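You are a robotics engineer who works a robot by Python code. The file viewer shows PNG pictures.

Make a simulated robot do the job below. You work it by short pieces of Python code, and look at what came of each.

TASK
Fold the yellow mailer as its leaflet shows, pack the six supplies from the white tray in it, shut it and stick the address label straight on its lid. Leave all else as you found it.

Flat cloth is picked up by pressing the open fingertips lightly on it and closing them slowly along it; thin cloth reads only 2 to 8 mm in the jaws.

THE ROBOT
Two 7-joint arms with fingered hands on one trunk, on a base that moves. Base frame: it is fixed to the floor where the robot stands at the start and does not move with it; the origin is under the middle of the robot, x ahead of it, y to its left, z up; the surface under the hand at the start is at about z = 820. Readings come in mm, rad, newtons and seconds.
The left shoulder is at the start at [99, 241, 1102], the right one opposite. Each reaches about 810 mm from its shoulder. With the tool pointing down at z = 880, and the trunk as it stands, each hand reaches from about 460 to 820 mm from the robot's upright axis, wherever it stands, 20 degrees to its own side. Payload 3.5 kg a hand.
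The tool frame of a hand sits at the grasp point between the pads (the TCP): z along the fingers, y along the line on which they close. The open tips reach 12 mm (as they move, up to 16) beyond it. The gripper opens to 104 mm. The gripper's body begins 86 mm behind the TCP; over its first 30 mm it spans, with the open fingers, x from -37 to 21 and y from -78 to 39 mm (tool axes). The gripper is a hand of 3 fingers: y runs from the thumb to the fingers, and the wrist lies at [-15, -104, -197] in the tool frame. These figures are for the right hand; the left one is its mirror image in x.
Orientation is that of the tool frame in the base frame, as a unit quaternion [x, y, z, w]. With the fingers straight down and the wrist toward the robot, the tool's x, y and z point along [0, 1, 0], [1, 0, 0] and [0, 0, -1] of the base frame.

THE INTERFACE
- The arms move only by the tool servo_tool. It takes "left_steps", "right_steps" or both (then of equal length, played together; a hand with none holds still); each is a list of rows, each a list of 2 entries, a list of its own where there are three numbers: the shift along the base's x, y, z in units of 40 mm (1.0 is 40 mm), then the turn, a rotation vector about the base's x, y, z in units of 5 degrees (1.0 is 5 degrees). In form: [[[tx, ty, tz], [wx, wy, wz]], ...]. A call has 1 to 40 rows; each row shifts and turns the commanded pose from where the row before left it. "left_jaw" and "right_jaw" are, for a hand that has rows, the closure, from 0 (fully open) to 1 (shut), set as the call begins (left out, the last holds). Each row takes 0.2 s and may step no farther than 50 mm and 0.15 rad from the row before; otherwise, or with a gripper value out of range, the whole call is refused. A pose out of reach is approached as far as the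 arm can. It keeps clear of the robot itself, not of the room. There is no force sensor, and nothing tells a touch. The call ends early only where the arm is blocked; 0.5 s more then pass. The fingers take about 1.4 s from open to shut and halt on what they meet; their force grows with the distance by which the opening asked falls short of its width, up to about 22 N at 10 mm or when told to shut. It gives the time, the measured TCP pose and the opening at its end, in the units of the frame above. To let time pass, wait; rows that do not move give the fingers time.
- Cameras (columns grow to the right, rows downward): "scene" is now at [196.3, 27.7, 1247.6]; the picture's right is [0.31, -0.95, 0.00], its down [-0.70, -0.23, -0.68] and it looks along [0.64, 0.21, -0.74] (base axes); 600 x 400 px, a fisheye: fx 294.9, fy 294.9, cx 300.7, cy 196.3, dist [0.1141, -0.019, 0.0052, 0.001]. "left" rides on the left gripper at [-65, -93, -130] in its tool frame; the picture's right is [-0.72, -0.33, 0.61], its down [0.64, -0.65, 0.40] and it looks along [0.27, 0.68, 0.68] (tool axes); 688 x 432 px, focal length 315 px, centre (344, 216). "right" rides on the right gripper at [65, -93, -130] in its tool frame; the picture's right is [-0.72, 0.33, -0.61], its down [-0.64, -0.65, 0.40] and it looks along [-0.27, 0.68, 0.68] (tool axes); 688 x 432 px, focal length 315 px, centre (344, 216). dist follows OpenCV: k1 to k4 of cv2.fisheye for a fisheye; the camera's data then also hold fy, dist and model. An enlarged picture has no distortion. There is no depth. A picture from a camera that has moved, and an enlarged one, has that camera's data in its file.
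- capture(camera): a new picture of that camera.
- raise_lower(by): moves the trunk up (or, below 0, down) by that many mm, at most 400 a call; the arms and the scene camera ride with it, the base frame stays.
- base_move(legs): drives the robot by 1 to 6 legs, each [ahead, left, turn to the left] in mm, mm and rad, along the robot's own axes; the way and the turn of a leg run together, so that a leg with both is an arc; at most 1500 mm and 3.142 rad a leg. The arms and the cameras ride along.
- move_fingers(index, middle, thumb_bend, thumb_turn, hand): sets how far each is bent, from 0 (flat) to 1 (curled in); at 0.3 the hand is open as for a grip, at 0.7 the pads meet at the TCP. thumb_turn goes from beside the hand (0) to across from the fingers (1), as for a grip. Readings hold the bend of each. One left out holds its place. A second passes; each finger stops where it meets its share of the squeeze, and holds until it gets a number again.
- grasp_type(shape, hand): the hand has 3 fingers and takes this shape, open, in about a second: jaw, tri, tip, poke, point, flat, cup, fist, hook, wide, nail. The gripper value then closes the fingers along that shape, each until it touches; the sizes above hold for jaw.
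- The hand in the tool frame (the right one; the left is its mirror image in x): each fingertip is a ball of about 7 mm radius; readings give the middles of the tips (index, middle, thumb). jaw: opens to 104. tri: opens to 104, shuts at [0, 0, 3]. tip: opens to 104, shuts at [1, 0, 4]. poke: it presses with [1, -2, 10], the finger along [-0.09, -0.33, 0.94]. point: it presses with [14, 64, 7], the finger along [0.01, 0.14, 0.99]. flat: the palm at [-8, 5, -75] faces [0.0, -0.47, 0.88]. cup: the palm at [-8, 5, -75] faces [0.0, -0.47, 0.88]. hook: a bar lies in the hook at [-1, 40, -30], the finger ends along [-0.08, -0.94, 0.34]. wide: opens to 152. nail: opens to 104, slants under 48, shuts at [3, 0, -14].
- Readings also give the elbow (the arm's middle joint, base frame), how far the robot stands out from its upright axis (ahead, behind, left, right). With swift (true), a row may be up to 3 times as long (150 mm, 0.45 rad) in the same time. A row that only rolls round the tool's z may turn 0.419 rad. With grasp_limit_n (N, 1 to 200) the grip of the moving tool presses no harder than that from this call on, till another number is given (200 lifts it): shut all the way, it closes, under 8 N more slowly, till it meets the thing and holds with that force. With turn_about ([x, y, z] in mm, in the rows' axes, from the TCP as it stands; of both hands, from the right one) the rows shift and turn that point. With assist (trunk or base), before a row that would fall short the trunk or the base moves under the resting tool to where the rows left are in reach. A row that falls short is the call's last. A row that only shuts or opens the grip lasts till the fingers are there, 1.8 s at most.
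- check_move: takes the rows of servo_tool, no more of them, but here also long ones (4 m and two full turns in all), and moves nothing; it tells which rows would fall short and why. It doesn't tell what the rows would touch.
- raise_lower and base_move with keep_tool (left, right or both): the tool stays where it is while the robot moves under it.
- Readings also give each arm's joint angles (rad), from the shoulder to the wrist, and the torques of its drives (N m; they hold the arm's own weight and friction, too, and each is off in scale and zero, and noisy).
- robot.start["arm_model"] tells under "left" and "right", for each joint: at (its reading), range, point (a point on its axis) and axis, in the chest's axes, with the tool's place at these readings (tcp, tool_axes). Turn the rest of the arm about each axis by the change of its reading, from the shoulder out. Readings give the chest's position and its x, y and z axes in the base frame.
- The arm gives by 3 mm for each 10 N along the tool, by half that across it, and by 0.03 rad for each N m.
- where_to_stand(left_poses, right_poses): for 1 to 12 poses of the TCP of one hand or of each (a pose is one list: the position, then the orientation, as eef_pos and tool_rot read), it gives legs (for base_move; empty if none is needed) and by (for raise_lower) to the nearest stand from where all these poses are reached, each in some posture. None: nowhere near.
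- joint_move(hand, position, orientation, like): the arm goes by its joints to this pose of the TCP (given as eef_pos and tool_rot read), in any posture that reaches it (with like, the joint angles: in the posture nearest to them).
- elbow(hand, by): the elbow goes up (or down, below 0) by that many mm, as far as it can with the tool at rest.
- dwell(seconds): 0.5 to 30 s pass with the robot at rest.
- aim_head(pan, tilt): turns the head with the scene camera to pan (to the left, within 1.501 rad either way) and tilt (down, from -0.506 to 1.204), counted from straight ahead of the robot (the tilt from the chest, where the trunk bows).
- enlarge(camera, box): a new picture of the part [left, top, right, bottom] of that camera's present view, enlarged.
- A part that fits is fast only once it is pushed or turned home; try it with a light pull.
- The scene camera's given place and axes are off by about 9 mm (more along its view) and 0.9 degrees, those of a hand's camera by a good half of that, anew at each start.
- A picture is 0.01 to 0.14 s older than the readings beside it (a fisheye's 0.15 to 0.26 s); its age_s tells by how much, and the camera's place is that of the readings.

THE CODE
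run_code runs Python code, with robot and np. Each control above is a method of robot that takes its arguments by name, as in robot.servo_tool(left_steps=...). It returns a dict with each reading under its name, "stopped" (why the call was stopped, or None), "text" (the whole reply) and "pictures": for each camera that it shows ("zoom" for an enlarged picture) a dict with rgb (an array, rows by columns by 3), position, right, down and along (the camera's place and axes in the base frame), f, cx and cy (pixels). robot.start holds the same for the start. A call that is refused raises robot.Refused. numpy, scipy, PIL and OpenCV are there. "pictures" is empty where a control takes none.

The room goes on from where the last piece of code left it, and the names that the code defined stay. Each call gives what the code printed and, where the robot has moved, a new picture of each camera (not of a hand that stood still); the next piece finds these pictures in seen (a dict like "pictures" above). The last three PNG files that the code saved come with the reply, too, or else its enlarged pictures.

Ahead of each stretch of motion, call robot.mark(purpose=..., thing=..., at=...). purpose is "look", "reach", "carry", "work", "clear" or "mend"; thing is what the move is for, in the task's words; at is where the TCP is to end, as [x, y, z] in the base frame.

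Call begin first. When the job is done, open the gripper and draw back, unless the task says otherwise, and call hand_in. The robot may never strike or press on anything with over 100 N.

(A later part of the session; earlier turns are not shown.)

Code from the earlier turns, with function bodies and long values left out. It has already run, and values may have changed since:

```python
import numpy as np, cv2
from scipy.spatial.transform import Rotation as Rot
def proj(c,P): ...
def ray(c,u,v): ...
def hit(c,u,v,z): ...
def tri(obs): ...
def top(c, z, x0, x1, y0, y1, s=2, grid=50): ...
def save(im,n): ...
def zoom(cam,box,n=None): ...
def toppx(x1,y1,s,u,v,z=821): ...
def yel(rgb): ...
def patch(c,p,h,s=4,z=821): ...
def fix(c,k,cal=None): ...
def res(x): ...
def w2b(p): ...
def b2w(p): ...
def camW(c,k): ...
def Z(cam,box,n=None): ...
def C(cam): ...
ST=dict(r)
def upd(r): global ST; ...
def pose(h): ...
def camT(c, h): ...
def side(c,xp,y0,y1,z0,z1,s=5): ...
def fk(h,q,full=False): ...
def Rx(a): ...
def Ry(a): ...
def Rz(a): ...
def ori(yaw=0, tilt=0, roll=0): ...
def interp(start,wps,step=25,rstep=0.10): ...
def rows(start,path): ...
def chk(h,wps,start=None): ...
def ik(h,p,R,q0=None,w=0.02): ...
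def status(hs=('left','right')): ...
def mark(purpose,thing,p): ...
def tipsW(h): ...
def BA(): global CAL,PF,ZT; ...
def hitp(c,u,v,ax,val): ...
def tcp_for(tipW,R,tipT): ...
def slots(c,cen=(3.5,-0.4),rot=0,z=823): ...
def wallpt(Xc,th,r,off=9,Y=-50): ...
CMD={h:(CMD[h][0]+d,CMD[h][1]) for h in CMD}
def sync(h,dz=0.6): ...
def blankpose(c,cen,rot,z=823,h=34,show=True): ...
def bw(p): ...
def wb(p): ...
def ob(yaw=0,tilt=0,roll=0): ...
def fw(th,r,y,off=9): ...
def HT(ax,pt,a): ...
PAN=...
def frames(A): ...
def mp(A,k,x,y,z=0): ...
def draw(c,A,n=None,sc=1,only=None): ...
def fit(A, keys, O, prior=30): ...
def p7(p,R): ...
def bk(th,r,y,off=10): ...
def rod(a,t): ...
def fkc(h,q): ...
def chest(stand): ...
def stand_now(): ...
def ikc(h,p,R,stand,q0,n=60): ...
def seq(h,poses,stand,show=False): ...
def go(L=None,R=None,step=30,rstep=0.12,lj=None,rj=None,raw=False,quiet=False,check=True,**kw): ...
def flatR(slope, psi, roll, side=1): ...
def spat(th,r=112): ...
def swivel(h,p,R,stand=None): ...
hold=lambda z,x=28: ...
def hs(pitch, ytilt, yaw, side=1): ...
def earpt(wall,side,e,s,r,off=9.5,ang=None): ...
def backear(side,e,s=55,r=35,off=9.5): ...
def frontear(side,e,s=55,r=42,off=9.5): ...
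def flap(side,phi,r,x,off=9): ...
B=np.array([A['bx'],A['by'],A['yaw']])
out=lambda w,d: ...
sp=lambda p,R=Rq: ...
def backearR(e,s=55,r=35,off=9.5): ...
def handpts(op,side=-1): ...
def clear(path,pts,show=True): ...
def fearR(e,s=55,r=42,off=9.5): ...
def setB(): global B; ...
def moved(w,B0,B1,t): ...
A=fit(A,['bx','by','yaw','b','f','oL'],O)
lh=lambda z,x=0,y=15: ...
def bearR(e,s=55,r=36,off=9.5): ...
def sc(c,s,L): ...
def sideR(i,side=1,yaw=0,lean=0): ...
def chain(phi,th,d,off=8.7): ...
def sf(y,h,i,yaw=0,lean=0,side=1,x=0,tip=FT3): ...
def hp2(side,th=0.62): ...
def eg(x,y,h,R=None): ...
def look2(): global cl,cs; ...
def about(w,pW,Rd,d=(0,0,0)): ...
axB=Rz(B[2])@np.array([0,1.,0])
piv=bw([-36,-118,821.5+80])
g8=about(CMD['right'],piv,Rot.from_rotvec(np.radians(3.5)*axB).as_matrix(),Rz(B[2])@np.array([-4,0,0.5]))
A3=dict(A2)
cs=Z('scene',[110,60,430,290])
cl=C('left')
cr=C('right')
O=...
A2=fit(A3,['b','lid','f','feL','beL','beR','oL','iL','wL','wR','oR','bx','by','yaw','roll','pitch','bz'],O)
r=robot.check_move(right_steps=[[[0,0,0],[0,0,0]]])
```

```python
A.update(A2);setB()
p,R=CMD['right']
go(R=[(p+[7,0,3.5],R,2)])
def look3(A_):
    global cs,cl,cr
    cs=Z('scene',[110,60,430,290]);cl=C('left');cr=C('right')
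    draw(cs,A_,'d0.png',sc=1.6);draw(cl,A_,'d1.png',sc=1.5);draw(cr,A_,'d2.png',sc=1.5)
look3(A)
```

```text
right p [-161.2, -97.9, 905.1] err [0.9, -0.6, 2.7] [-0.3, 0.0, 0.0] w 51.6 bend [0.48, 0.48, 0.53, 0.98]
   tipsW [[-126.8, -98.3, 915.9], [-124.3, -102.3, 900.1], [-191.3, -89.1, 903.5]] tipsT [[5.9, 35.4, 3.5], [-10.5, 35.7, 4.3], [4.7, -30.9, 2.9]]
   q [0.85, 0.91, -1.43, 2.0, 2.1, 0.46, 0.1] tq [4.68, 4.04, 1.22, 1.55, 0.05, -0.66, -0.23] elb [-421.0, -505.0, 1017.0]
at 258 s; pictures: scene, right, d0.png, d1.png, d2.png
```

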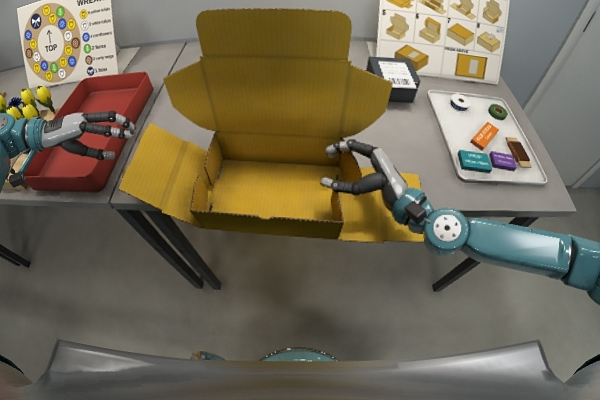

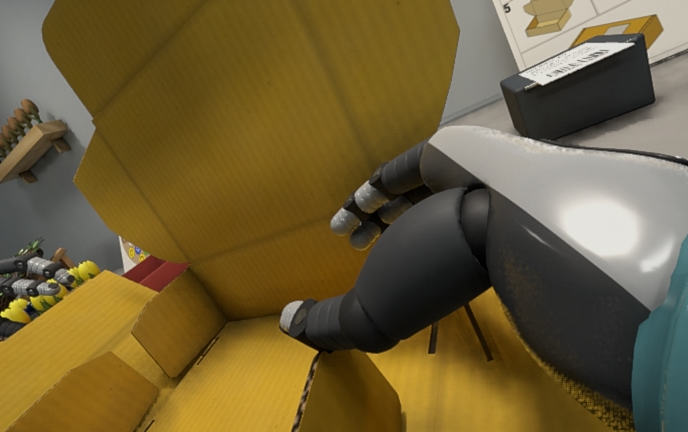

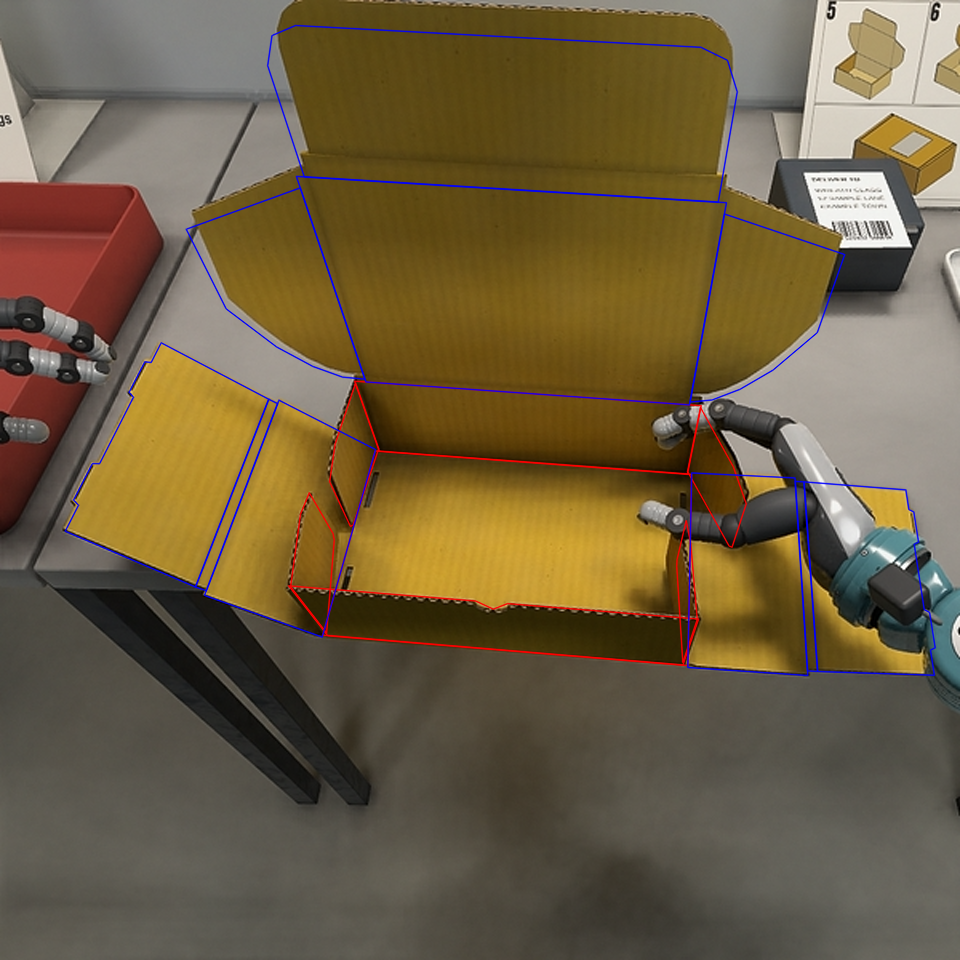

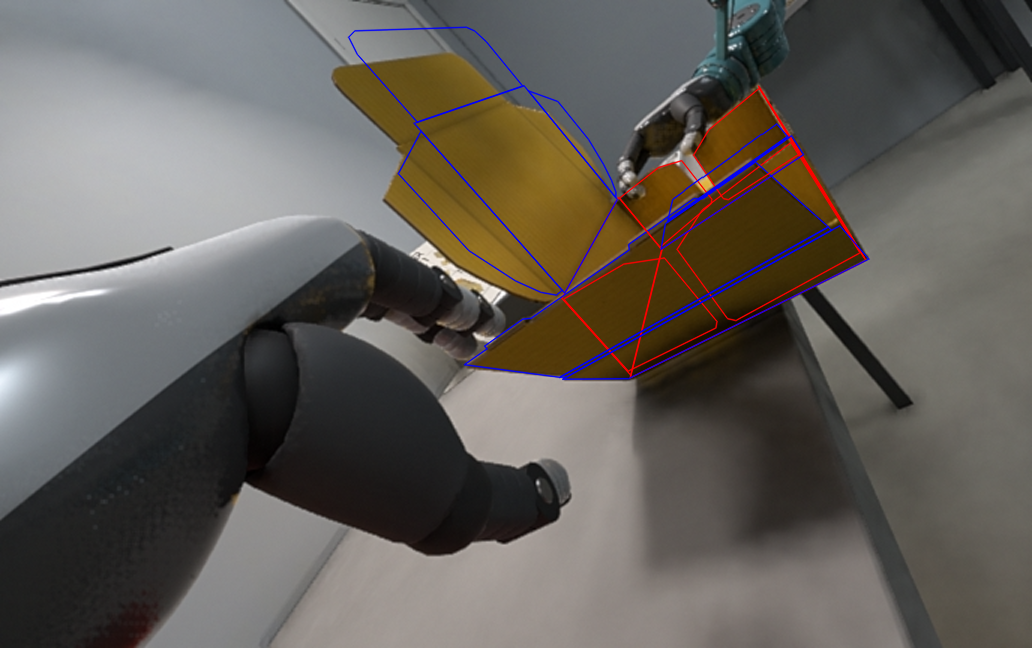

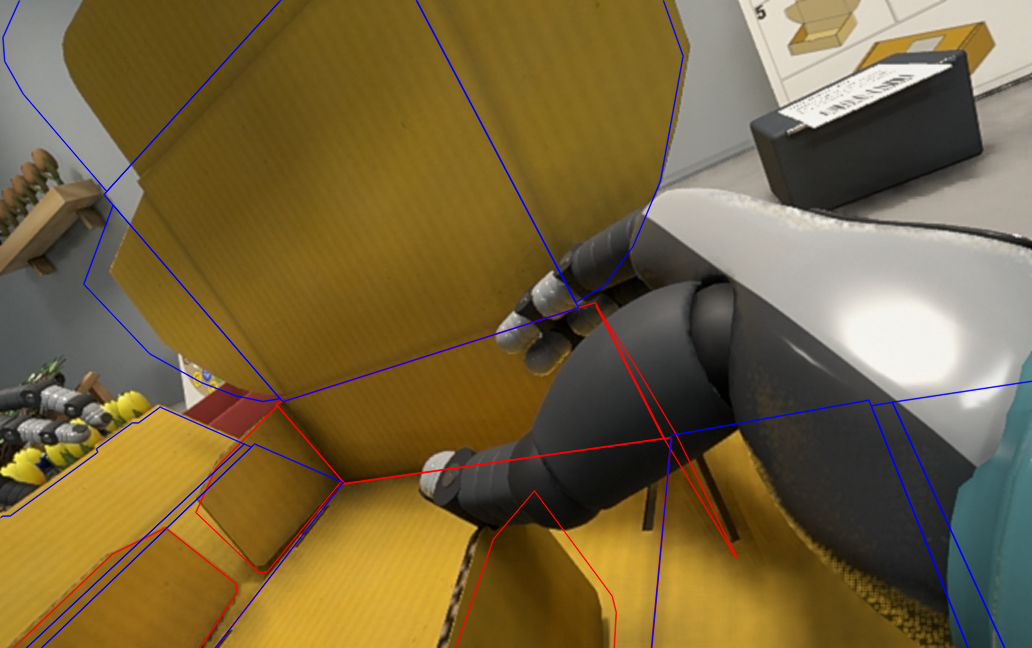

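```python
O=sc(cs,1.6,[(302,153,'lid',331,119.5),(725,176,'lid',331,-119.5),(289,587,'f',-167.5,128),(699,618,'f',-167.5,-128),(65,530,'iL',-79,302),(160,343,'iL',79,302),(309,494,'feL',-150,207.5),(808,675,'oR',-85.5,-215),(372,489,'base',44.5,125),(192,213,'wL',300,193),(842,239,'wR',300,-193),(379,449,'base',84,131.5),(351,522,'beL',92,207.5),(688,665,'base',-84,-131.5),(323,636,'base',-84,131.5),(356,375,'b',167,128),(702,399,'b',167,-128),(205,595,'oL',-85.5,215),(906,490,'iR',79,-302)])+\
  sc(cr,1.5,[(286,396,'b',167,128),(343,483,'base',84,131.5),(110,272,'wL',300,193),(167,528,'feL',-150,207.5),(198,507,'beL',150,207.5),(160,407,'iL',79,302),(689,45,'wR',240,-193),(138,180,'lid',331,119.5)])+\
  sc(cl,1.5,[(758,86,'f',-167.5,-128),(866,258,'base',-84,131.5),(633,379,'base',84,131.5),(466,366,'iL',79,302),(749,161,'iL',-79,302),(541,111,'wR',300,-193),(384,200,'wL',300,193),(398,148,'lid',331,119.5)])
A2=fit(A,['b','lid','f','feL','beL','oL','iL','wL','wR','oR','bx','by','yaw','roll','pitch','bz'],O)
A.update(A2);setB()
Tb=np.linalg.inv(frames(A)['base'])
for xy in [(173,135),(185,153),(205,172),(240,193)]: print(xy,(Tb@np.r_[mp(A,'wL',*xy,1.5),1])[:3].round(1))
z=Z('left',[230,90,450,290],'z1.png')
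```

```text
{'b': np.float64(86.0), 'lid': np.float64(-1.7), 'f': np.float64(87.3), 'feL': np.float64(80.5), 'beL': np.float64(88.7), 'oL': np.float64(41.0), 'iL': np.float64(4.4), 'wL': np.float64(9.8), 'wR': np.float64(-0.7), 'oR': np.float64(1.4), 'bx': np.float64(-167.1), 'by': np.float64(5.2), 'yaw': np.float64(-4.1), 'roll': np.float64(0.0), 'pitch': np.float64(-2.3), 'bz': np.float64(822.7)} res [2.5, 0.8, -0.2, 0.6, -0.4, -1.1, -0.0, -0.3, 0.5, 0.2, 1.4, -0.3, 0.3, -1.0, 0.7, 0.2, 0.5, 0.8, 2.4, -1.7, -0.1, -2.6, -1.9, 1.3, 0.2, -0.1, 0.6, -0.2, 0.2, -0.6, 0.4, 0.5, -0.2, -0.2, 0.2, -0.2, 0.5, 0.3, -2.7, 2.1, -0.3, 0.7, -0.1, 0.7, -0.9, -0.4, -0.4, -4.6, 0.6, -0.2, -4.6, 3.3, 1.5, 3.8, -0.4, -1.1, -0.4, 1.0, -1.8, -1.0, -1.1, -1.0, 3.0, 0.4, 4.7, -0.4, -0.8, -4.5, 0.1, -1.1]
(173, 135) [ 86.4 134.5  89.2]
(185, 153) [ 84.5 152.3 101.4]
(205, 172) [ 83.3 171.  121.6]
(240, 193) [ 83.2 191.7 156.8]
at 258 s; pictures: z1.png
```

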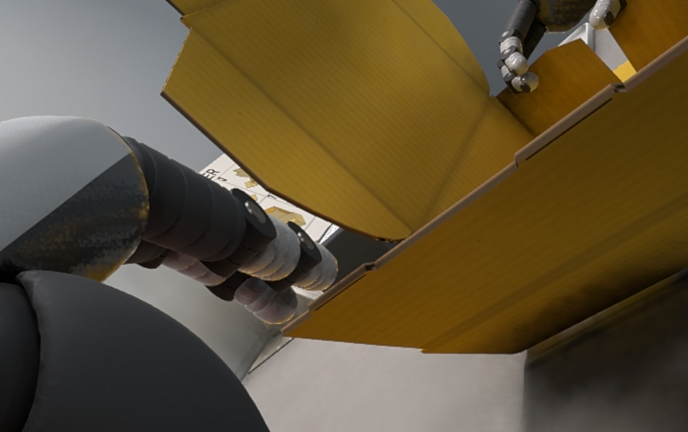

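```python
X0=-4
Lroll=[sf(275,103,39,20,x=X0+6),sf(257,82,40,20,x=X0),sf(240.5,96.7,40,20,x=X0),sf(215.7,119.5,42,15,x=X0),sf(184,135,44,10,x=X0),sf(150,141,45,5,x=X0),sf(114,137.5,45,x=X0),sf(89,126,44,x=X0),sf(78.5,110,38,x=X0),sf(72.5,96,30,x=X0),sf(66.5,74,20,x=X0),sf(64.3,55,14,x=X0)]
print((wb(tipsW('left')[0])-[0,0,821.5]).round(1))
clear(interp(CMD['left'],Lroll,15,0.1),hp2(1));print(chk('left',Lroll)['text'][:100])
mark('reach','mailer left side wall',Lroll[1][0])
go(L=Lroll[:2],step=22,quiet=True)
mark('work','mailer left side wall',Lroll[-1][0])
go(L=Lroll[2:5],step=17)
cs=Z('scene',[110,60,430,290],'z1.png')
```

```text
[ 25.8 273.5 133.3]
{'table': (26, 'th', 4), 'red': (13, 'thenar', 4)}
every row is in reach
left fingertips at the last pose, as now bent (base frame): [[436.0, 454.0, 87
left p [-161.9, 232.3, 916.1] err [0.6, -1.4, -1.9] [0.0, 0.2, -0.1] w 63.6 bend [0.29, 0.3, 0.47, 1.0]
   tipsW [[-163.3, 187.5, 957.4], [-146.0, 187.7, 953.3], [-162.5, 243.0, 901.7]] tipsT [[-6.1, 60.6, 1.1], [11.2, 59.0, 5.1], [0.5, -17.7, 3.0]]
   q [0.69, 0.85, -0.42, 1.2, 2.34, -1.5, -1.58] tq [6.79, 4.93, 6.18, 3.35, 0.78, 0.11, 0.09] elb [-443.0, 410.0, 1008.0]
at 261 s; pictures: scene, left, z1.png
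```

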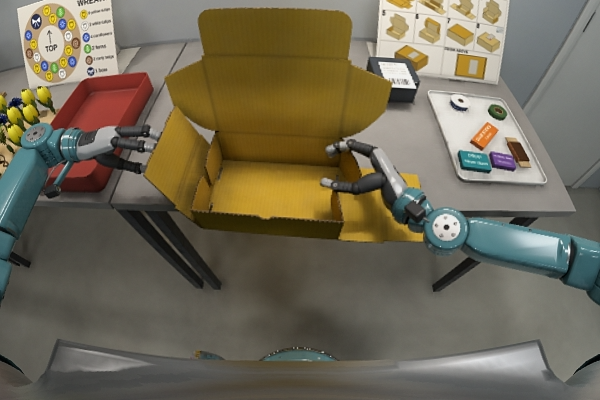

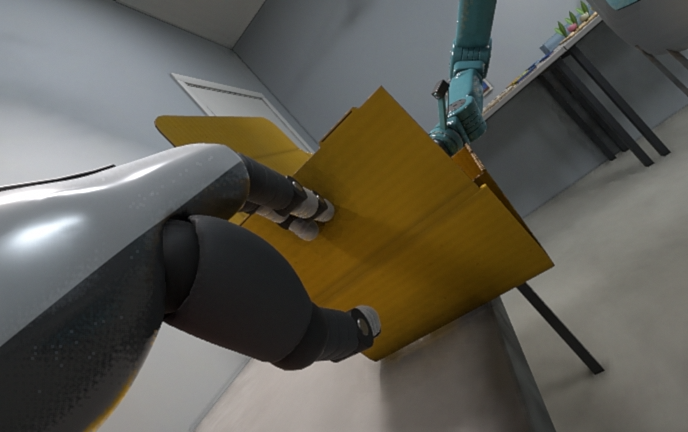

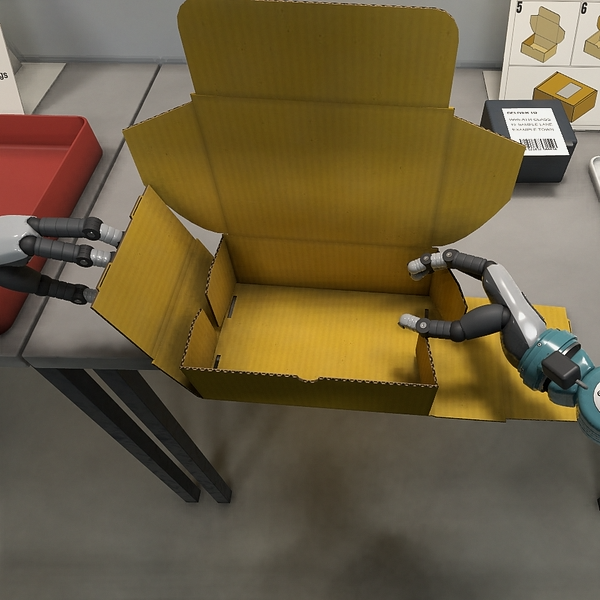

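```python
go(L=Lroll[5:8],step=16)
cs=Z('scene',[130,60,400,270],'z1.png');cr=C('right');save(cr['rgb'],'z2.png')
```

```text
left p [-162.2, 137.7, 909.1] err [-0.7, -1.3, 0.1] [-0.0, 0.4, -0.0] w 57.6 bend [0.33, 0.3, 0.47, 1.0]
   tipsW [[-171.9, 96.8, 944.2], [-155.7, 92.1, 945.3], [-161.0, 148.3, 894.6]] tipsT [[-7.0, 54.2, 3.7], [9.5, 57.6, 5.3], [0.5, -17.7, 3.0]]
   q [0.78, 0.68, -0.55, 1.24, 2.25, -1.48, -1.53] tq [7.18, 3.09, 5.7, 4.08, 0.65, 0.12, 0.05] elb [-408.0, 372.0, 992.0]
at 263 s; pictures: scene, right, left, z1.png, z2.png
```

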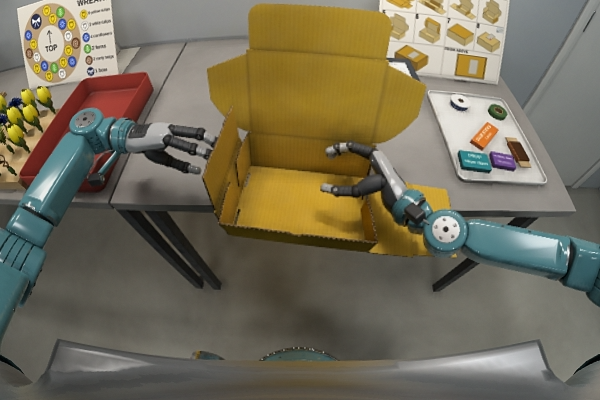

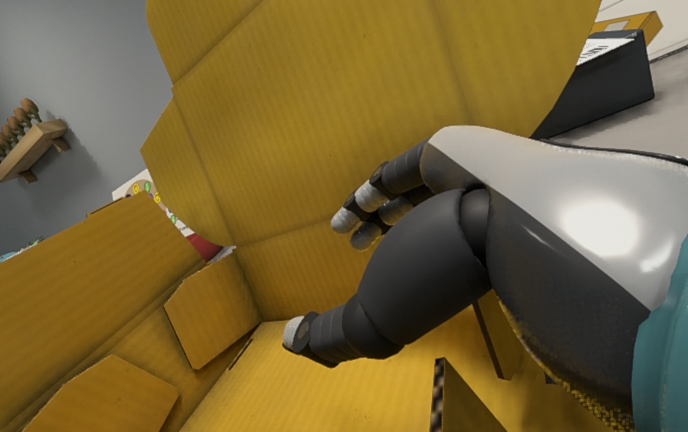

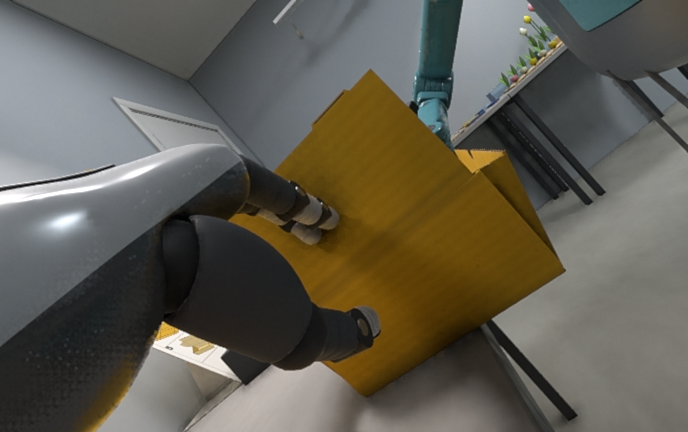

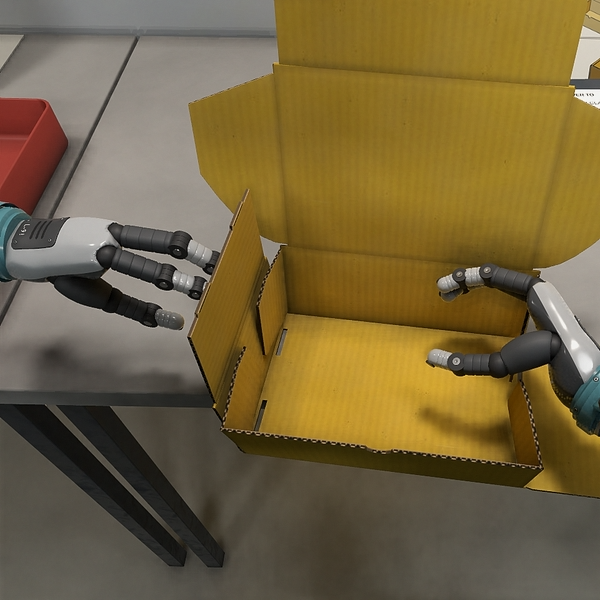

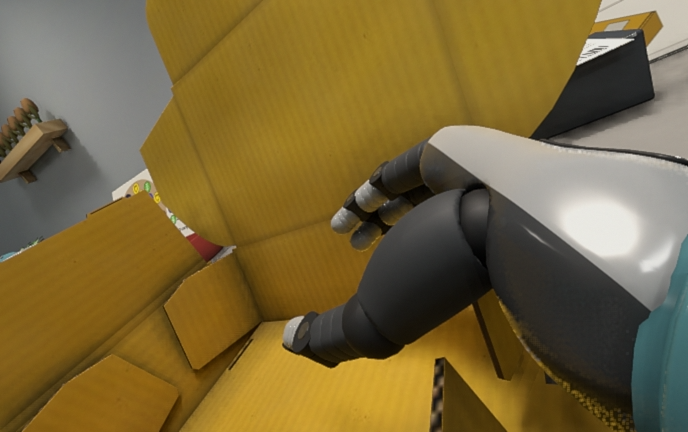

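```python
status()
cs=Z('scene',[160,20,480,290]);cl=C('left');cr=C('right')
save(cv2.resize(cs['rgb'],None,fx=1.6,fy=1.6,interpolation=cv2.INTER_CUBIC),'d0.png');save(cv2.resize(cl['rgb'],None,fx=1.5,fy=1.5,interpolation=cv2.INTER_CUBIC),'d1.png');save(cv2.resize(cr['rgb'],None,fx=1.5,fy=1.5,interpolation=cv2.INTER_CUBIC),'d2.png')
```

```text
left p [-162.2, 137.7, 909.1] err [-0.7, -1.3, 0.1] [-0.0, 0.4, -0.0] w 57.6 bend [0.33, 0.3, 0.47, 1.0]
   tipsW [[-171.9, 96.8, 944.2], [-155.7, 92.1, 945.3], [-161.0, 148.3, 894.6]] tipsT [[-7.0, 54.2, 3.7], [9.5, 57.6, 5.3], [0.5, -17.7, 3.0]]
   q [0.78, 0.68, -0.55, 1.24, 2.25, -1.48, -1.53] tq [7.18, 3.09, 5.7, 4.08, 0.65, 0.12, 0.05] elb [-408.0, 372.0, 992.0]
right p [-162.9, -99.6, 901.1] err [-0.9, -2.3, -1.3] [-0.4, 0.1, 0.0] w 57.7 bend [0.48, 0.48, 0.47, 1.0]
   tipsW [[-127.4, -100.3, 911.8], [-126.1, -104.9, 895.7], [-197.2, -91.8, 894.0]] tipsT [[5.6, 36.5, 3.4], [-11.1, 35.7, 3.6], [-0.3, -35.8, 2.6]]
   q [0.84, 0.9, -1.43, 1.99, 2.08, 0.46, 0.11] tq [7.9, 2.86, 5.02, 3.35, -0.37, 0.32, 0.05] elb [-423.0, -505.0, 1013.0]
at 263 s; pictures: d0.png, d1.png, d2.png
```

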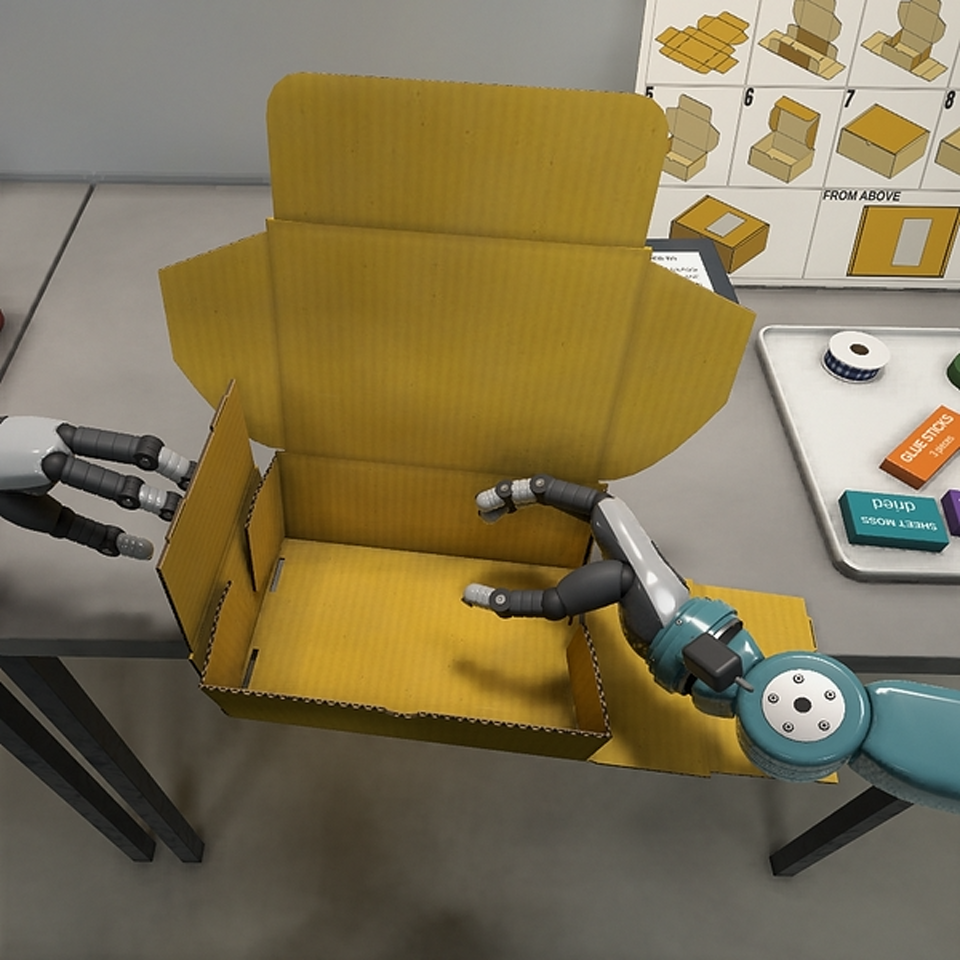

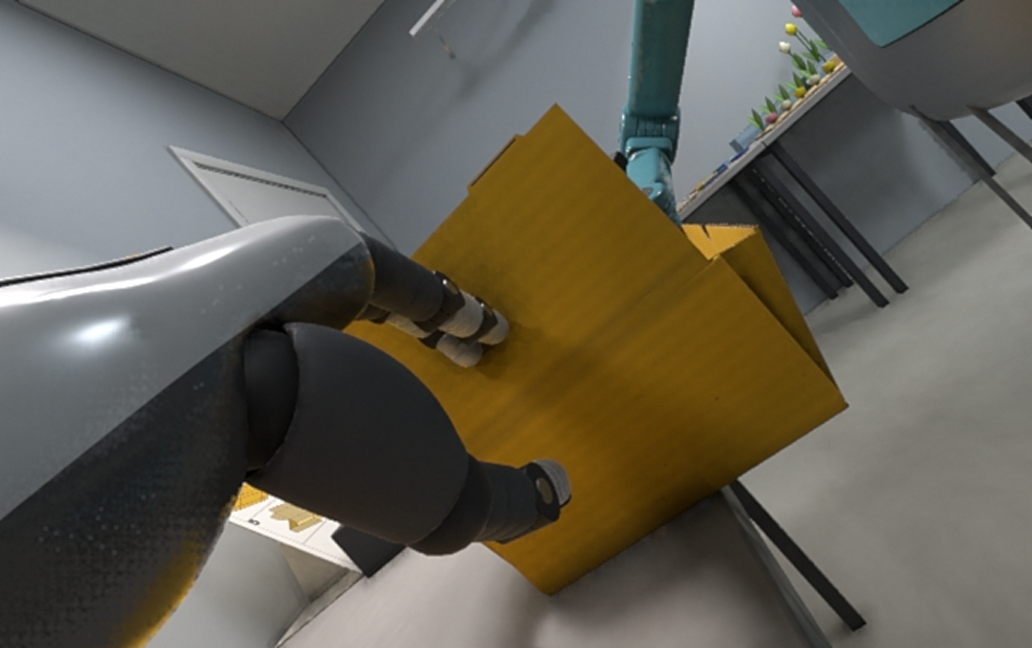

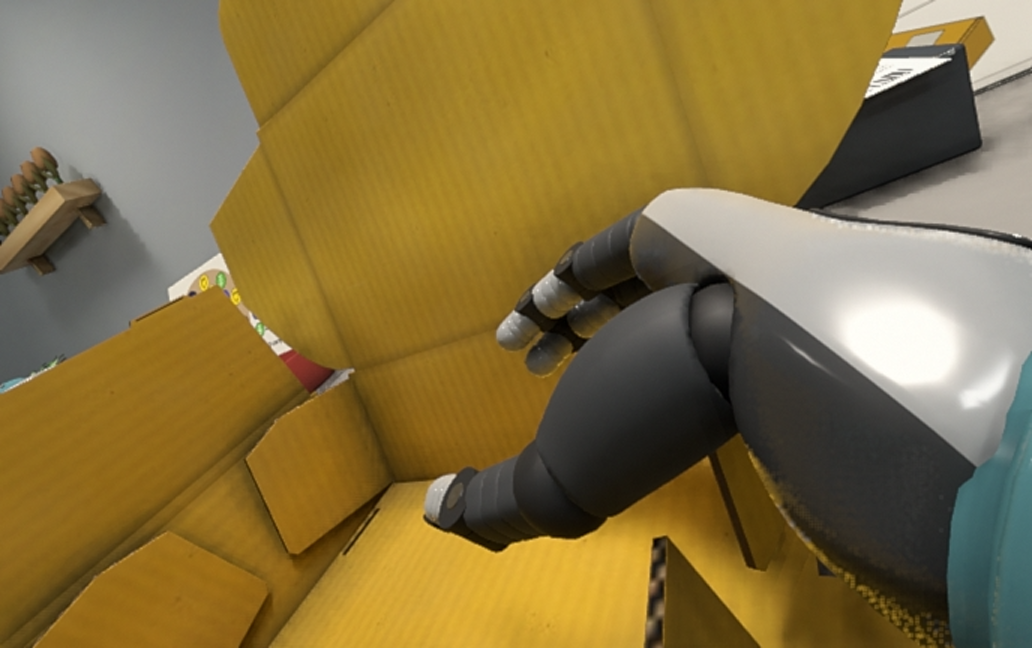

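```python
A3=dict(A);A3.update(bx=-190,by=-55,yaw=-9,b=70,f=74,oL=75,iL=5,pitch=0)
O=sc(cs,1.6,[(267,218,'lid',331,119.5),(652,248,'lid',331,-119.5),(202,685,'f',-167.5,128),(611,735,'f',-167.5,-128),(157,568,'iL',-79,302),(233,379,'iL',79,302),(230,580,'feL',-150,207.5),(712,777,'oR',-85.5,-215),(277,574,'base',44.5,125),(159,270,'wL',300,193),(756,313,'wR',300,-193),(285,537,'base',84,131.5),(255,590,'beL',92,207.5),(588,761,'base',-84,-131.5),(226,715,'base',-84,131.5),(277,450,'b',167,128),(608,485,'b',167,-128),(804,600,'iR',79,-302),(838,783,'iR',-79,-302),(581,615,'feR',-150,-207.5)])+\
  sc(cr,1.5,[(352,370,'b',167,128),(392,481,'base',84,131.5),(211,228,'wL',300,193),(167,532,'feL',-150,207.5),(246,460,'beL',150,207.5),(221,287,'iL',79,302),(258,131,'lid',331,119.5),(660,538,'feR',-150,-207.5),(755,568,'beR',92,-207.5),(362,531,'base',44.5,125)])+\
  sc(cl,1.5,[(848,404,'base',-84,131.5),(551,595,'base',84,131.5),(556,103,'iL',-79,302),(721,258,'oL',-85.5,215)])
A2=fit(A3,['b','lid','f','feL','feR','beL','beR','oL','iL','wL','wR','oR','bx','by','yaw','roll','pitch','bz'],O)
draw(cs,A2,'d0.png',sc=1.6);draw(cl,A2,'d1.png',sc=1.5);draw(cr,A2,'d2.png',sc=1.5)
def com(A_):
    Ts=frames(A_);m=0;c=0
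    for k,v in PAN.items():
        P=np.array(v[3],float);x,y=P.T;cr_=x*np.roll(y,-1)-np.roll(x,-1)*y;a=cr_.sum()/2
        cx=((x+np.roll(x,-1))*cr_).sum()/(6*a);cy=((y+np.roll(y,-1))*cr_).sum()/(6*a)
        m+=abs(a);c=c+abs(a)*(Ts[k]@[cx,cy,0,1])[:3]
    return c/m
print('com',com(A2))
for k,xy in (('base',(84,131.5)),('base',(-84,131.5)),('base',(84,-131.5)),('base',(-84,-131.5))): print(xy,mp(A2,k,*xy).round(1))
```

```text
{'b': np.float64(75.5), 'lid': np.float64(-1.1), 'f': np.float64(77.2), 'feL': np.float64(87.0), 'feR': np.float64(100.7), 'beL': np.float64(88.3), 'beR': np.float64(99.8), 'oL': np.float64(83.2), 'iL': np.float64(10.0), 'wL': np.float64(8.6), 'wR': np.float64(-3.6), 'oR': np.float64(1.0), 'bx': np.float64(-187.8), 'by': np.float64(-53.3), 'yaw': np.float64(-6.9), 'roll': np.float64(0.1), 'pitch': np.float64(0.2), 'bz': np.float64(822.2)} res [2.5, 3.0, 0.1, 3.8, -1.0, 0.1, 0.6, 1.2, -0.7, 0.4, -0.3, 0.4, -0.3, -0.3, -0.7, 0.5, 0.6, 1.2, 2.1, -0.0, -0.5, 0.4, -2.3, 0.8, 0.5, 0.7, 1.3, 0.2, 1.6, -0.0, 0.3, 1.7, 0.2, 1.2, -0.0, -0.7, 0.4, 1.0, 4.0, 4.9, -3.0, 1.9, -0.6, 0.7, -0.3, -4.0, 0.4, -4.8, -2.1, -2.8, -0.4, -3.6, 0.1, 1.4, -0.5, -8.5, 0.1, -0.6, -0.8, -1.1, -0.1, 2.5, -0.6, 1.1, 2.9, 2.5, -0.3, -0.4]
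com [-147.53  -67.16  901.77]
(84, 131.5) [-88.7  67.2 822.2]
(-84, 131.5) [-255.5   87.3  822.7]
(84, -131.5) [-120.2 -194.   821.7]
(-84, -131.5) [-287.  -173.8  822.2]
at 263 s; pictures: d0.png, d1.png, d2.png
```

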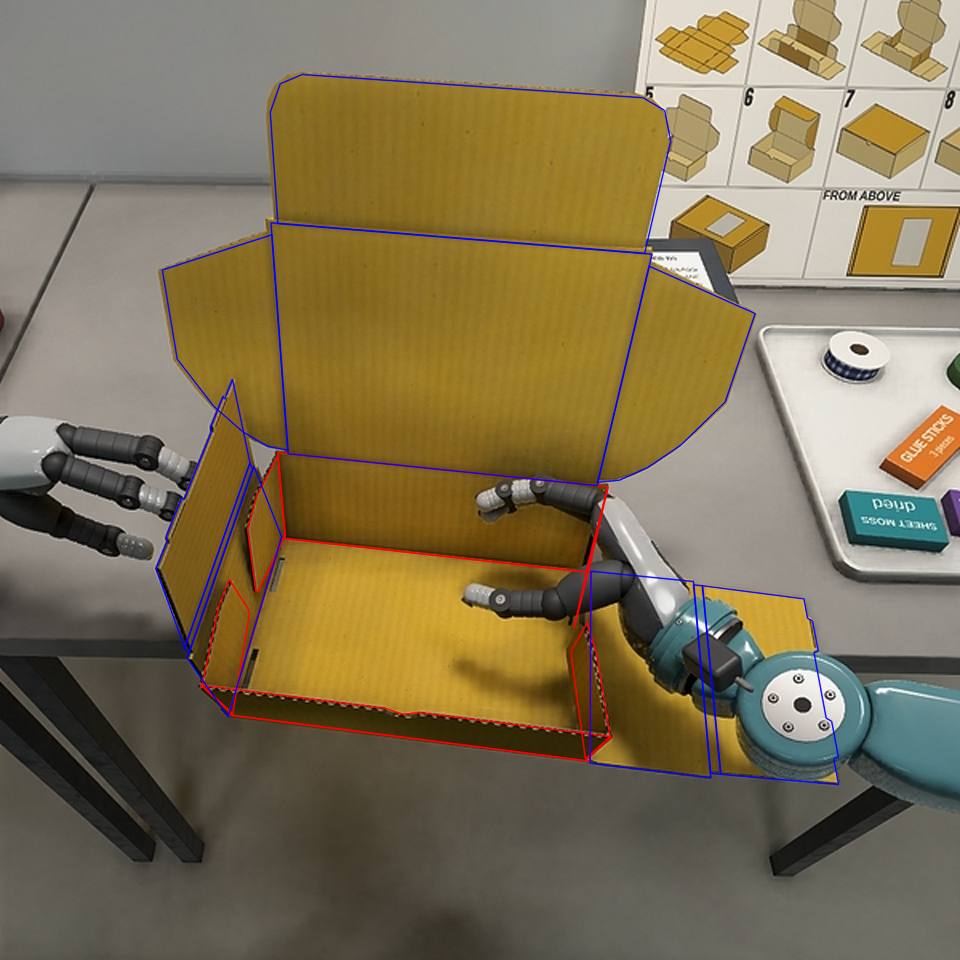

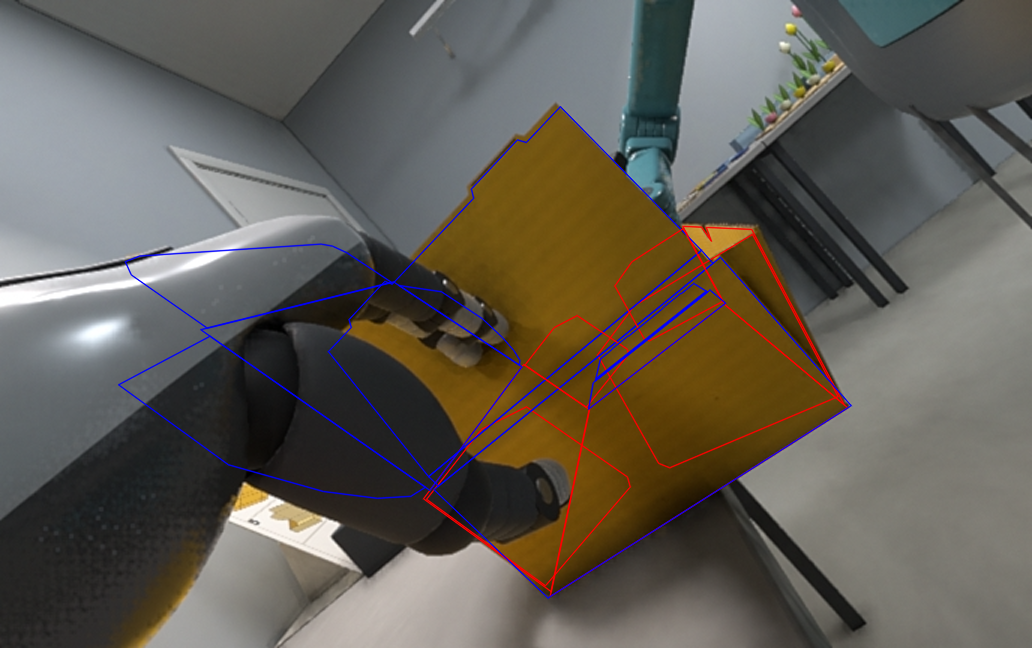

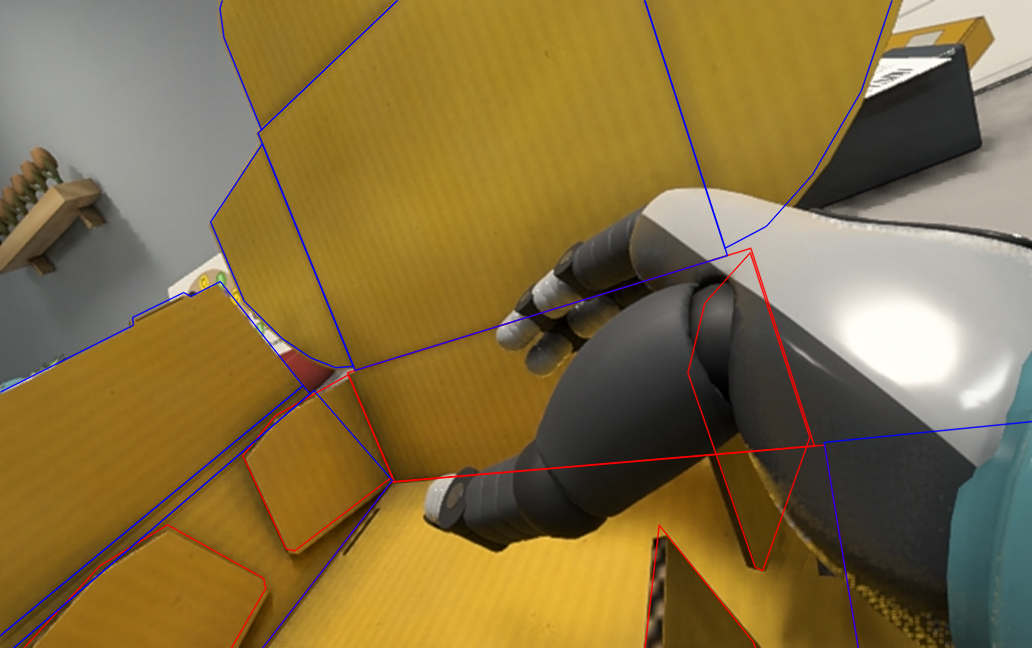

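```python
A.update(A2);A.update(bz=821.5,roll=0,pitch=0);setB()
Rp=ob(66)
def rp(h): return (bw([33,-50,821.5+h]),Rp)
p,R=CMD['right']
def slerp(Ra,Rb,t): return Rot.from_rotvec(Rot.from_matrix(Rb@Ra.T).as_rotvec()*t).as_matrix()@Ra
W_=[(p+[-8,0,26],slerp(R,Rp,0.12)),(bw([22,-48,821.5+105]),slerp(R,Rp,0.55)),(bw([28,-50,821.5+70]),slerp(R,Rp,0.9)),rp(25)]
print(np.degrees(np.linalg.norm(Rot.from_matrix(Rp@R.T).as_rotvec())))
print(np.round(seq('right',W_,stand_now(),True),2));print(chk('right',W_)['text'][:200])
def panel_pts(A_,keys,step=8):
    Ts=frames(A_);o={}
    for k in keys:
        P=np.array(PAN[k][3],np.float32);lo,hi=P.min(0),P.max(0)
        g=[(x,y) for x in np.arange(lo[0],hi[0]+1,step) for y in np.arange(lo[1],hi[1]+1,step) if cv2.pointPolygonTest(P,(float(x),float(y)),False)>=0]
        for a,b in zip(P,np.roll(P,-1,0)): g+=[tuple(a+(b-a)*t) for t in np.linspace(0,1,int(np.linalg.norm(b-a)/4)+2)]
        g=np.array(g);o[k]=(np.c_[g,np.zeros(len(g)),np.ones(len(g))]@Ts[k].T)[:,:3]
    return o
def boxclear(path,pts,A_,keys=None,lim=15):
    PP=panel_pts(A_,keys or [k for k in PAN if k!='base']);best={}
    for i,(p,R) in enumerate(path):
        for n,(v,rad) in pts.items():
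            q=p+R@v
            for k,P in PP.items():
                d=np.sqrt(((P-q)**2).sum(1).min())-rad-1.5
                if k not in best or d<best[k][0]: best[k]=(round(d),n,i)
    print(len(path),{k:v for k,v in best.items() if v[0]<lim})
path=interp(CMD['right'],W_,12,0.1)
boxclear(path[:1],handpts(58,-1),A);boxclear(path[3:],handpts(62,-1),A);Ab=dict(A,b=58);boxclear(path[3:],handpts(62,-1),Ab)
for t in ([6,40,4],[-11,40,4],[0,-40,3]): print((W_[-1][0]+Rp@t).round())
```

```text
93.57042130338398
right [1.28, 0.96, -1.81, 2.08, 2.24, 0.48, 0.03] 0.0 0.44 wrist [-290.0, -282.0, 968.0] elb [-388.0, -517.0, 1084.0] 422
right [2.02, 0.75, -2.39, 2.04, 2.47, 0.22, -0.26] 0.0 0.17 wrist [-236.0, -277.0, 1052.0] elb [-333.0, -478.0, 1222.0] 466
right [2.23, 0.36, -2.57, 1.93, 2.61, 0.1, -0.49] 38.9 0.0 wrist [-207.0, -213.0, 1087.0] elb [-301.0, -378.0, 1293.0] 466
right [2.16, 0.24, -2.57, 1.85, 2.76, 0.12, -0.72] 71.7 0.0 wrist [-203.0, -182.0, 1061.0] elb [-285.0, -340.0, 1277.0] 460
[ 0.44  0.17 -0.39 -0.72]
right hand would fall short: row 3, 4 (row 3: joint 3, 5 at its end (1 is at the shoulder); short by 3.0 mm and 0.052 rad; another posture of the arm reaches the last pose; with assist the robot looks
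1 {'feR': (-2, 'thenar', 0), 'beR': (3, 'mcpm', 0)}
18 {'beR': (4, 'thenar', 17)}
18 {}
[-146.  -70.  842.]
[-131.  -78.  842.]
[-182. -141.  843.]
at 263 s; pictures: scene
```

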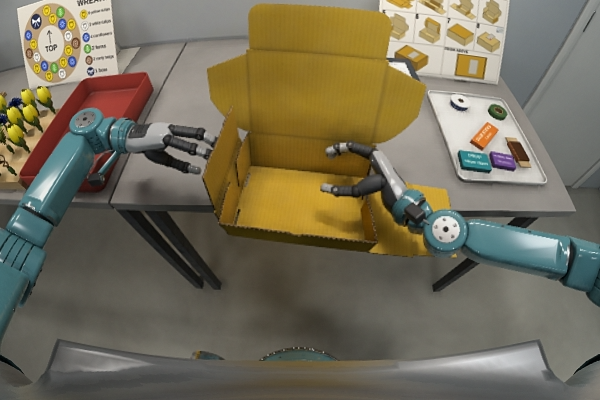

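```python
print([ (j['range']) for j in robot.start['arm_model']['right']['joints']] if 'joints' in robot.start['arm_model']['right'] else robot.start['arm_model']['right'].keys())
p,R=CMD['right']
for pitch in (45,55,65,75):
  for yaw in (-25,0,25,50):
    Rt=hs(pitch,4,yaw,-1);t1=bw([42,-25,832]);t2=t1+[62,50,0]
    W_=[(p+[-8,0,26],slerp(R,Rt,0.12)),(p+[0,15,20],slerp(R,Rt,0.6)),(t1+[0,0,40],Rt),(t1,Rt),(t2,Rz(5)@Rt)]
    print(pitch,yaw,np.round(seq('right',interp(CMD['right'],W_,25,0.15),stand_now()),2).min(),chk('right',W_)['text'][:60].replace('\n',' '))
```

```text
dict_keys(['at', 'range', 'point', 'axis', 'slides', 'tcp', 'tool_axes'])
45 -25 0.34 every row is in reach right fingertips at the last pose, as 
45 0 0.0 every row is in reach right fingertips at the last pose, as 
45 25 -0.47 right hand would fall short: row 3, 4, 5 (row 3: joint 5 at 
45 50 0.04 every row is in reach right fingertips at the last pose, as 
55 -25 0.06 every row is in reach right fingertips at the last pose, as 
55 0 -1.22 right hand would fall short: row 3, 4, 5 (row 3: joint 3, 5 
55 25 -0.72 right hand would fall short: row 2, 3, 4, 5 (row 2: joint 5 
55 50 -0.25 right hand would fall short: row 2, 3, 4 (row 2: joint 5 at 
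65 -25 -0.48 right hand would fall short: row 3 (row 3: joint 3, 5 at its
65 0 -2.6 right hand would fall short: row 3, 4, 5 (row 3: joint 3, 5 
65 25 -1.19 right hand would fall short: row 2, 3, 4, 5 (row 2: joint 5 
65 50 -0.4 right hand would fall short: row 2, 3, 4, 5 (row 2: joint 5 
75 -25 -1.66 right hand would fall short: row 3, 4, 5 (row 3: joint 3, 5 
75 0 -3.57 right hand would fall short: row 2, 3, 4, 5 (row 2: joint 3,
75 25 -1.68 right hand would fall short: row 2, 3, 4, 5 (row 2: joint 3,
75 50 -0.78 right hand would fall short: row 2, 3, 4, 5 (row 2: joint 5
at 263 s; pictures: scene
```

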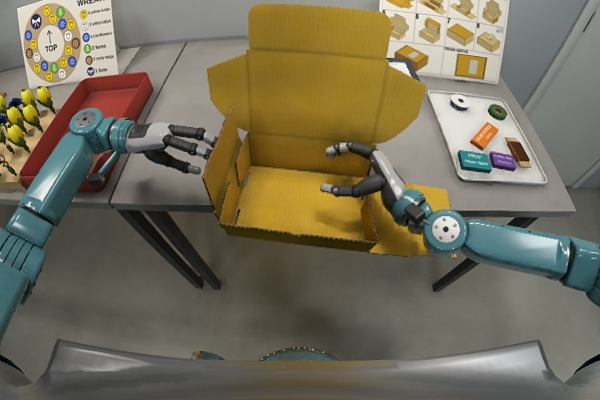

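```python
q0=np.array(ST['right_joint angles']);st=stand_now()
for nm,Rt in (('down66',ob(66)),('down66 tilt10',ob(66,10)),('down45 tilt 10',ob(45,10)),('down80 t10',ob(80,10))):
    pt=bw([33,-45,846])
    for seed in ([1.2,0.45,-1.1,1.5,1.2,-1.5,-0.7],[1.0,0.6,-1.1,1.8,0.8,-1.0,0.7]):
        q1,e,m,pts=ikc('right',pt,Rt,st,seed,80);print(nm,q1.round(2),round(e,1),round(m,2),pts[3].round())
Rt=ob(66,10);q1=ikc('right',bw([33,-45,846]),Rt,st,[1.2,0.45,-1.1,1.5,1.2,-1.5,-0.7],80)[0]
for t in np.linspace(0,1,11):
    P,R_=fk('right',q0+(q1-q0)*t);print(round(t,1),P.round(),R_[:,2].round(2),R_[:,1].round(2))
```

```text
down66 [ 1.    0.58 -1.07  1.84  0.98 -1.11  0.04] 0.0 0.68 [-356. -430. 1007.]
down66 [ 1.11  0.62 -1.22  1.84  1.02 -1.02  0.11] 0.0 0.68 [-345. -439. 1032.]
down66 tilt10 [ 0.76  0.58 -0.85  1.9   0.93 -1.01 -0.11] 0.0 0.62 [-398. -435.  969.]
down66 tilt10 [ 0.99  0.7  -1.16  1.9   0.98 -0.82  0.06] 0.0 0.62 [-372. -461. 1017.]
down45 tilt 10 [ 0.72  0.56 -0.91  2.03  0.49 -1.12  0.45] 0.0 0.48 [-405. -429.  959.]
down45 tilt 10 [ 0.92  0.66 -1.16  2.03  0.5  -1.02  0.65] 0.0 0.48 [-378. -451.  999.]
down80 t10 [ 0.84  0.57 -0.86  1.77  1.23 -1.04 -0.47] 0.0 0.75 [-382. -432.  980.]
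down80 t10 [ 1.03  0.68 -1.15  1.77  1.34 -0.84 -0.4 ] 0.0 0.75 [-362. -455. 1023.]
0.0 [-160.  -98.  901.] [ 0.2   0.95 -0.26] [ 0.97 -0.16  0.17]
0.1 [-175.  -72.  913.] [ 0.08  0.95 -0.3 ] [0.96 0.   0.27]
0.2 [-189.  -53.  918.] [-0.01  0.93 -0.37] [0.92 0.15 0.36]
0.3 [-201.  -39.  917.] [-0.07  0.89 -0.45] [0.86 0.29 0.43]
0.4 [-209.  -31.  912.] [-0.11  0.83 -0.55] [0.78 0.42 0.47]
0.5 [-211.  -29.  902.] [-0.12  0.75 -0.65] [0.69 0.53 0.49]
0.6 [-208.  -33.  890.] [-0.1   0.66 -0.75] [0.62 0.63 0.47]
0.7 [-200.  -42.  877.] [-0.06  0.55 -0.84] [0.56 0.71 0.43]
0.8 [-187.  -57.  865.] [-0.01  0.42 -0.91] [0.51 0.78 0.36]
0.9 [-171.  -77.  855.] [ 0.05  0.29 -0.96] [0.5  0.82 0.27]
1.0 [-155. -102.  847.] [ 0.09  0.15 -0.98] [0.51 0.84 0.18]
at 263 s; pictures: none, as the robot has not moved
```

```python
Rp=ob(66,-2);pt=bw([33,-36,845]);q1=ikc('right',pt,Rp,st,[1.0,0.58,-1.07,1.84,0.98,-1.11,0.04],80)[0]
W_=[]
for t in np.linspace(0,1,15)[1:]:
    P,R_=fk('right',q0+(q1-q0)*t);P0=fk('right',q0)[0];P1=fk('right',q1)[0]
    lin=P0+(P1-P0)*t;dev=P-lin
    pos=CMD['right'][0]+(pt-CMD['right'][0])*t+dev*[0.6,0.55,1.0]+[0,0,14*np.sin(np.pi*t**0.6)]
    W_.append((pos,R_ if t<1 else Rp))
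path=interp(CMD['right'],W_,25,0.145)
print(len(path),chk('right',path)['text'][:200]);print(np.round(seq('right',path,st),2))
boxclear(path[1:],handpts(62,-1),A);boxclear(path[2:],handpts(62,-1),Ab)
for t in ([6,40,4],[-11,40,4],[0,-40,3]): print((W_[-1][0]+Rp@t).round())
```

```text
14 every row is in reach
right fingertips at the last pose, as now bent (base frame): [[415.0, 321.0, 839.0], [426.0, 308.0, 839.0], [363.0, 271.0, 842.0]]
[0.54 0.55 0.58 0.6  0.63 0.65 0.67 0.6  0.49 0.37 0.24 0.12 0.71 0.71]
13 {'feR': (14, 'thenar', 0)}
12 {}
[-144.  -56.  840.]
[-130.  -64.  840.]
[-180. -127.  843.]
at 263 s; pictures: scene
```

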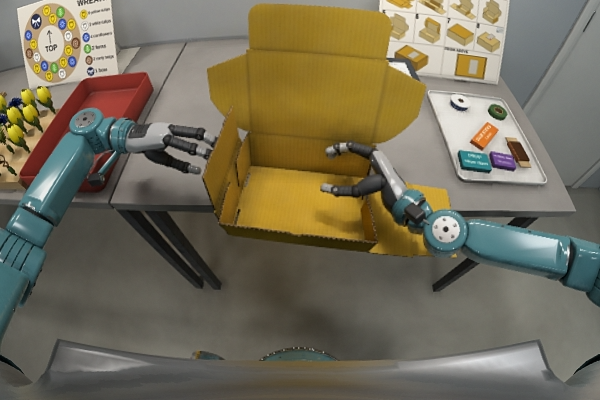

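```python
mark('mend','mailer base',pt)
go(R=path,raw=True)
cs=Z('scene',[160,20,480,290]);draw(cs,A,'d0.png',sc=1.5)
```

```text
right p [-158.5, -95.3, 844.5] err [0.9, -2.3, -0.5] [-0.0, 0.1, 0.0] w 57.7 bend [0.48, 0.48, 0.47, 1.0]
   tipsW [[-144.7, -61.3, 839.8], [-130.8, -70.5, 839.6], [-176.6, -126.3, 843.2]] tipsT [[5.6, 36.5, 3.4], [-11.1, 35.7, 3.6], [-0.3, -35.8, 2.6]]
   q [2.08, 0.27, -2.53, 1.82, 0.85, -0.16, 1.15] tq [13.81, 0.29, 4.05, -1.69, 0.06, 0.34, 0.05] elb [-276.0, -351.0, 1255.0]
at 267 s; pictures: scene, right, d0.png
```

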